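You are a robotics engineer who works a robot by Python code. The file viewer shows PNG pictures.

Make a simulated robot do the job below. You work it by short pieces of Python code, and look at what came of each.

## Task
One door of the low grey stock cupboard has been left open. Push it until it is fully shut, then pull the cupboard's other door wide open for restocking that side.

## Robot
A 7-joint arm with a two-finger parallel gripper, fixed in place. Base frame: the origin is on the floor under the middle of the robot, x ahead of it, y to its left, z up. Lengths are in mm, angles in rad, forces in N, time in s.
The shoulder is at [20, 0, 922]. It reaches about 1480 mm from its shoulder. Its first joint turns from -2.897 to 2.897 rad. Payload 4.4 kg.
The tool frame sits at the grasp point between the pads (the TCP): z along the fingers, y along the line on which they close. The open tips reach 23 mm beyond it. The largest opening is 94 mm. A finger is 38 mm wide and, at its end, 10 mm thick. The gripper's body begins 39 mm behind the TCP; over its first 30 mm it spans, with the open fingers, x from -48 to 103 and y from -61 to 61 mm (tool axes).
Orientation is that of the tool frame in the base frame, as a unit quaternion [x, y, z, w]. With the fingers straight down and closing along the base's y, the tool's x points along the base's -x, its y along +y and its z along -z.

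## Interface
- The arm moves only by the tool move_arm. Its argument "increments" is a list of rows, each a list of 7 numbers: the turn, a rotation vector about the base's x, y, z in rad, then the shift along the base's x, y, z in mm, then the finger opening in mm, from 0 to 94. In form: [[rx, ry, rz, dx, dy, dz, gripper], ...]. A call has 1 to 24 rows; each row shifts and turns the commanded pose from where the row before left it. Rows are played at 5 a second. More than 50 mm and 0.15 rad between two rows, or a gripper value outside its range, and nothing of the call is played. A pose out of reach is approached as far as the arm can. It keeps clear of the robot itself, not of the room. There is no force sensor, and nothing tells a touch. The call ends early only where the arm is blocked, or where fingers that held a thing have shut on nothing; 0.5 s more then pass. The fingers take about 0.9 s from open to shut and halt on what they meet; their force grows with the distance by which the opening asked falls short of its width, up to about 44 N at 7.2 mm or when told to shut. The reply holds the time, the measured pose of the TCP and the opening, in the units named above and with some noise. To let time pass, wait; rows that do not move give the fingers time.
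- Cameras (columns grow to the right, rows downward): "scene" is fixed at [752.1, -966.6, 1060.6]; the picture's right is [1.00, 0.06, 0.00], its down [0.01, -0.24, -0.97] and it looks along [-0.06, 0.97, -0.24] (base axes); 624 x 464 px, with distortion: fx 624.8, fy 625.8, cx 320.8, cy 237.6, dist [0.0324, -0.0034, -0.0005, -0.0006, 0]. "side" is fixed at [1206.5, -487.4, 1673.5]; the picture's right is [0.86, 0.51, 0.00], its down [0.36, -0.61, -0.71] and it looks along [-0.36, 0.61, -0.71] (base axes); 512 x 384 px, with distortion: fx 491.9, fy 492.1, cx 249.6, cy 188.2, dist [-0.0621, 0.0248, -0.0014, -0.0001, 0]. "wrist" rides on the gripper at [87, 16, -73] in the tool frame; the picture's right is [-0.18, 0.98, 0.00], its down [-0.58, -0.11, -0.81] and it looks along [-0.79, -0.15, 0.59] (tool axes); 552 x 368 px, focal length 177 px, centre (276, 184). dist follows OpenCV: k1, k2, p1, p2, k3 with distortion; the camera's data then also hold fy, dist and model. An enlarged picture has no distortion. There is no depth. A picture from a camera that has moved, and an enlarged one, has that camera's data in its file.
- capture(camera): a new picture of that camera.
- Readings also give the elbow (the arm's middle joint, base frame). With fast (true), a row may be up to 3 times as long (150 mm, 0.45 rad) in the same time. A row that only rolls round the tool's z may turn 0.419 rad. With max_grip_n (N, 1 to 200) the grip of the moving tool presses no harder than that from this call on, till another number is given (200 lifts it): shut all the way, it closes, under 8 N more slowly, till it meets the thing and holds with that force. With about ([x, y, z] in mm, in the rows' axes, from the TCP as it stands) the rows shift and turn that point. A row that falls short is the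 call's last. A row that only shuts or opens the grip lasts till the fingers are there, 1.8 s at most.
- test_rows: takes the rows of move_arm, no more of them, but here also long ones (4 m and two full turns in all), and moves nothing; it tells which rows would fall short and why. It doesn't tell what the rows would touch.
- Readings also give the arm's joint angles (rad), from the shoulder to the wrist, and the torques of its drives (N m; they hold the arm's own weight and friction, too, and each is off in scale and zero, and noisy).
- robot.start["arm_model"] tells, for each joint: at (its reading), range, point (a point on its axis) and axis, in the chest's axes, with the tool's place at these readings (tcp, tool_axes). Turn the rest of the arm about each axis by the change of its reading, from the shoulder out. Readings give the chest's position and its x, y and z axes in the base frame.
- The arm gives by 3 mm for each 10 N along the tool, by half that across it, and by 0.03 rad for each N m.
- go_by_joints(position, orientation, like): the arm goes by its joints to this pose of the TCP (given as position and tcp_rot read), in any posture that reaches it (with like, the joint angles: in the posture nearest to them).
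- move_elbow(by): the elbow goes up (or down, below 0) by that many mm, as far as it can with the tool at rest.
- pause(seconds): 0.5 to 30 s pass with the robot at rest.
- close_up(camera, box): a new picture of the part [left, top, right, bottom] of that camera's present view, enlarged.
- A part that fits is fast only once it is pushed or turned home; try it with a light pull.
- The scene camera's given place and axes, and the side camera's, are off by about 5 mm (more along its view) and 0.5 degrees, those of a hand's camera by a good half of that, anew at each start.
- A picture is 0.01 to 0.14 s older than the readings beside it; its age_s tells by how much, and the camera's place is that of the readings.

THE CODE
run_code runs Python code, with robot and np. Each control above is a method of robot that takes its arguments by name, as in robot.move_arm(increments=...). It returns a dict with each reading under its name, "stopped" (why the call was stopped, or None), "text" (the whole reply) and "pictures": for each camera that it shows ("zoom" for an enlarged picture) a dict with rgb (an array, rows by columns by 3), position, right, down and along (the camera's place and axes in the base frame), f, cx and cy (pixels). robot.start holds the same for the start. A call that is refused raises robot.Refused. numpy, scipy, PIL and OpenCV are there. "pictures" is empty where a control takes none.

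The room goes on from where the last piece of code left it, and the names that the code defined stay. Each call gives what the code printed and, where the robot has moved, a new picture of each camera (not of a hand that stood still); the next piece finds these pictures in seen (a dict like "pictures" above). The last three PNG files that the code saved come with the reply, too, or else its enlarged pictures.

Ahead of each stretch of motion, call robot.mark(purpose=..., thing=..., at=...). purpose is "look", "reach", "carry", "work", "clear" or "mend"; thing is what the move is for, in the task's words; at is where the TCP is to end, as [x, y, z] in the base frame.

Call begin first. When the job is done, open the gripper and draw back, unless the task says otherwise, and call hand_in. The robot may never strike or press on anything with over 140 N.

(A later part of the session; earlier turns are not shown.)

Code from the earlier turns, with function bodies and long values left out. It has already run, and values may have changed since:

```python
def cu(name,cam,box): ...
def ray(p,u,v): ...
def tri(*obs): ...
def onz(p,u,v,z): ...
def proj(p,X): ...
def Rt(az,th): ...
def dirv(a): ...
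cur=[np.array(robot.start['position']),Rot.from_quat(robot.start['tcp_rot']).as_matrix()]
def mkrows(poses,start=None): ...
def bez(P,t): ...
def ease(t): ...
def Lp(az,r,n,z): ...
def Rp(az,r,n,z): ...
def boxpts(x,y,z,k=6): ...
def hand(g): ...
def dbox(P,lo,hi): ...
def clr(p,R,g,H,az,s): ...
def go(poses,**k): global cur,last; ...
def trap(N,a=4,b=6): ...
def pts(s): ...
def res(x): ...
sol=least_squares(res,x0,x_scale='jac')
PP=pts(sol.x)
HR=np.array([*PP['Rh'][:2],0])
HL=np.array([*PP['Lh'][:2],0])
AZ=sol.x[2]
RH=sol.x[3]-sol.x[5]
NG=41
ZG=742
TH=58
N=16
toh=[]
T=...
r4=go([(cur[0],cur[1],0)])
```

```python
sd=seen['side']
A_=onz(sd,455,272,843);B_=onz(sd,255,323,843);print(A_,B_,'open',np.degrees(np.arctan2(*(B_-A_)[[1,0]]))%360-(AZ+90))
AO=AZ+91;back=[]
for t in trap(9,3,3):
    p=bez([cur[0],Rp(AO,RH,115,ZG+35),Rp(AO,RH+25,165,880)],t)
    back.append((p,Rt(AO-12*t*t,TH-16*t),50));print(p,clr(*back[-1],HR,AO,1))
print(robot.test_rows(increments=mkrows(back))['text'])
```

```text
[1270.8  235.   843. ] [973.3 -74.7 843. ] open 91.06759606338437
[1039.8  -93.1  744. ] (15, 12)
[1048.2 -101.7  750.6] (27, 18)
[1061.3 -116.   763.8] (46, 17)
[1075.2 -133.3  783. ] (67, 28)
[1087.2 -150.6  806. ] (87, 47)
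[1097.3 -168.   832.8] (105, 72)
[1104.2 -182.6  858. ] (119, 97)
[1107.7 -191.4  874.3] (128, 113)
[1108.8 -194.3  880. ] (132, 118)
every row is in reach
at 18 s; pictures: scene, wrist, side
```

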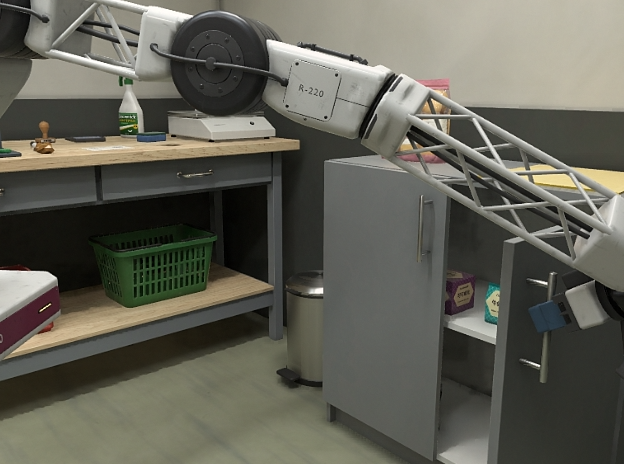

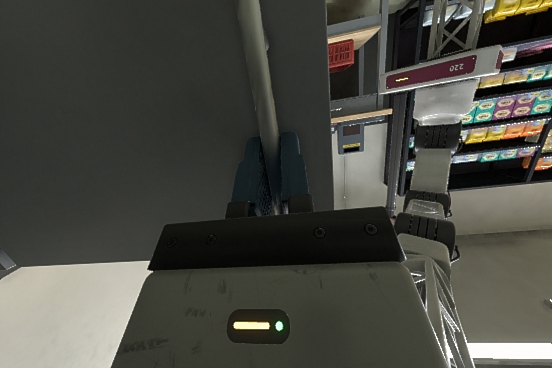

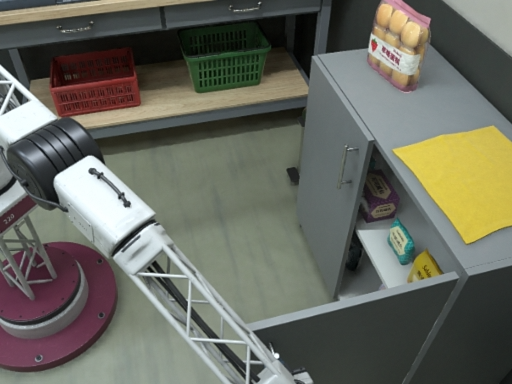

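```python
robot.mark(purpose='clear',thing="the cupboard's other door",at=back[-1][0].tolist())
r6=go([(cur[0],cur[1],50)]+[(p,R,min(94,50+11*i)) for i,(p,R,_) in enumerate(back)])
cu('n','side',[290,30,512,250])
cu('o','scene',[310,60,624,400])
```

```text
time_s: 20.8
position: [1108.6, -195.2, 879.2]
tcp_rot: [0.824, -0.438, -0.316, -0.169]
finger_gap: 93.3
joint angles: [0.25, 0.778, 0.726, 0.349, -2.66, -1.845, 0.726]
joint torques: [-5.94, -91.12, -62.05, -22.88, 0.0, -0.63, -0.34]
elbow: [580.7, -145.3, 1140.4]
joints allow a turn about the tool's z of: [2.269, -3.665]
chest position: [-0.5, -0.7, 923.2]
chest axes: [[1.0, 0.0, 0.0], [0.0, 1.0, 0.0], [0.0, 0.0, 1.0]]
aim [1108.8 -194.3  880. ] stopped None
n (384, 512, 3) {'position': array([1206.5, -487.4, 1673.5]), 'right': array([0.9, 0.5, 0. ]), 'down': array([ 0.4, -0.6, -0.7]), 'along': array([-0.4,  0.6, -0.7]), 'f': 842.6, 'cx': 45.7, 'cy': 275.8, 'age_s': 0.081}
o (458, 624, 3) {'position': array([ 752.1, -966.6, 1060.6]), 'right': array([1. , 0.1, 0. ]), 'down': array([ 0. , -0.2, -1. ]), 'along': array([-0.1,  1. , -0.2]), 'f': 845.8, 'cx': 188.1, 'cy': 239.2, 'age_s': 0.042}
at 21 s; pictures: scene, wrist, side, n.png, o.png
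```

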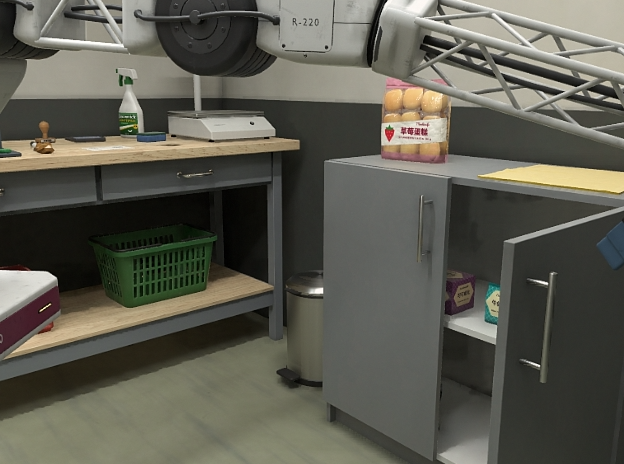

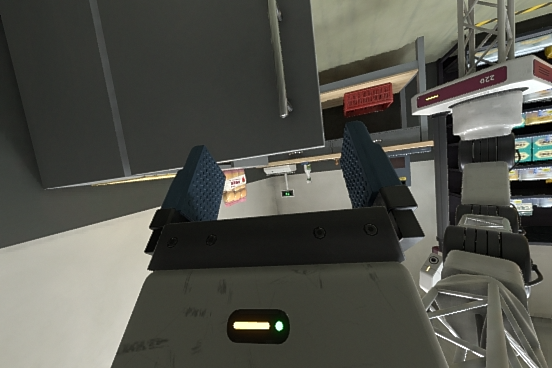

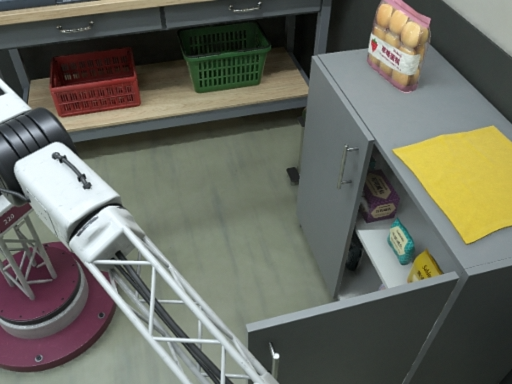

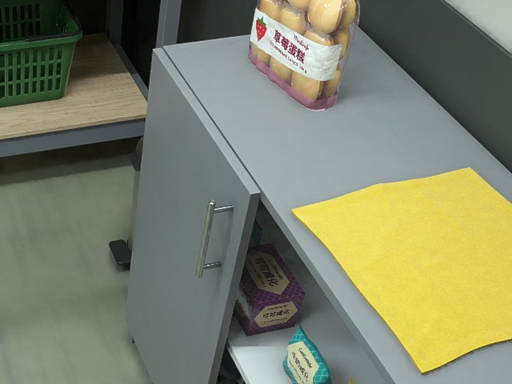

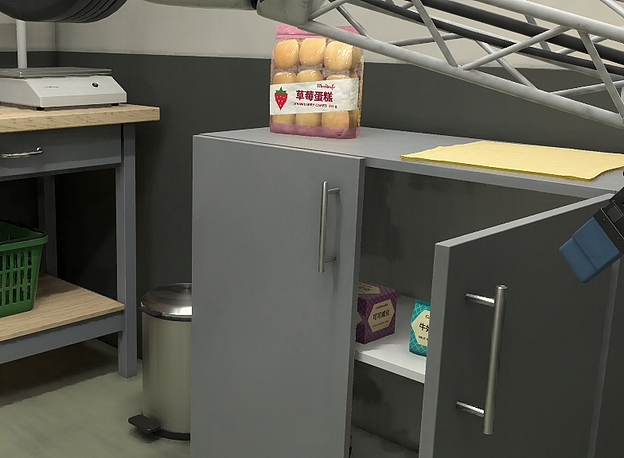

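Request:
hand_in()

```text
Handed in.
```

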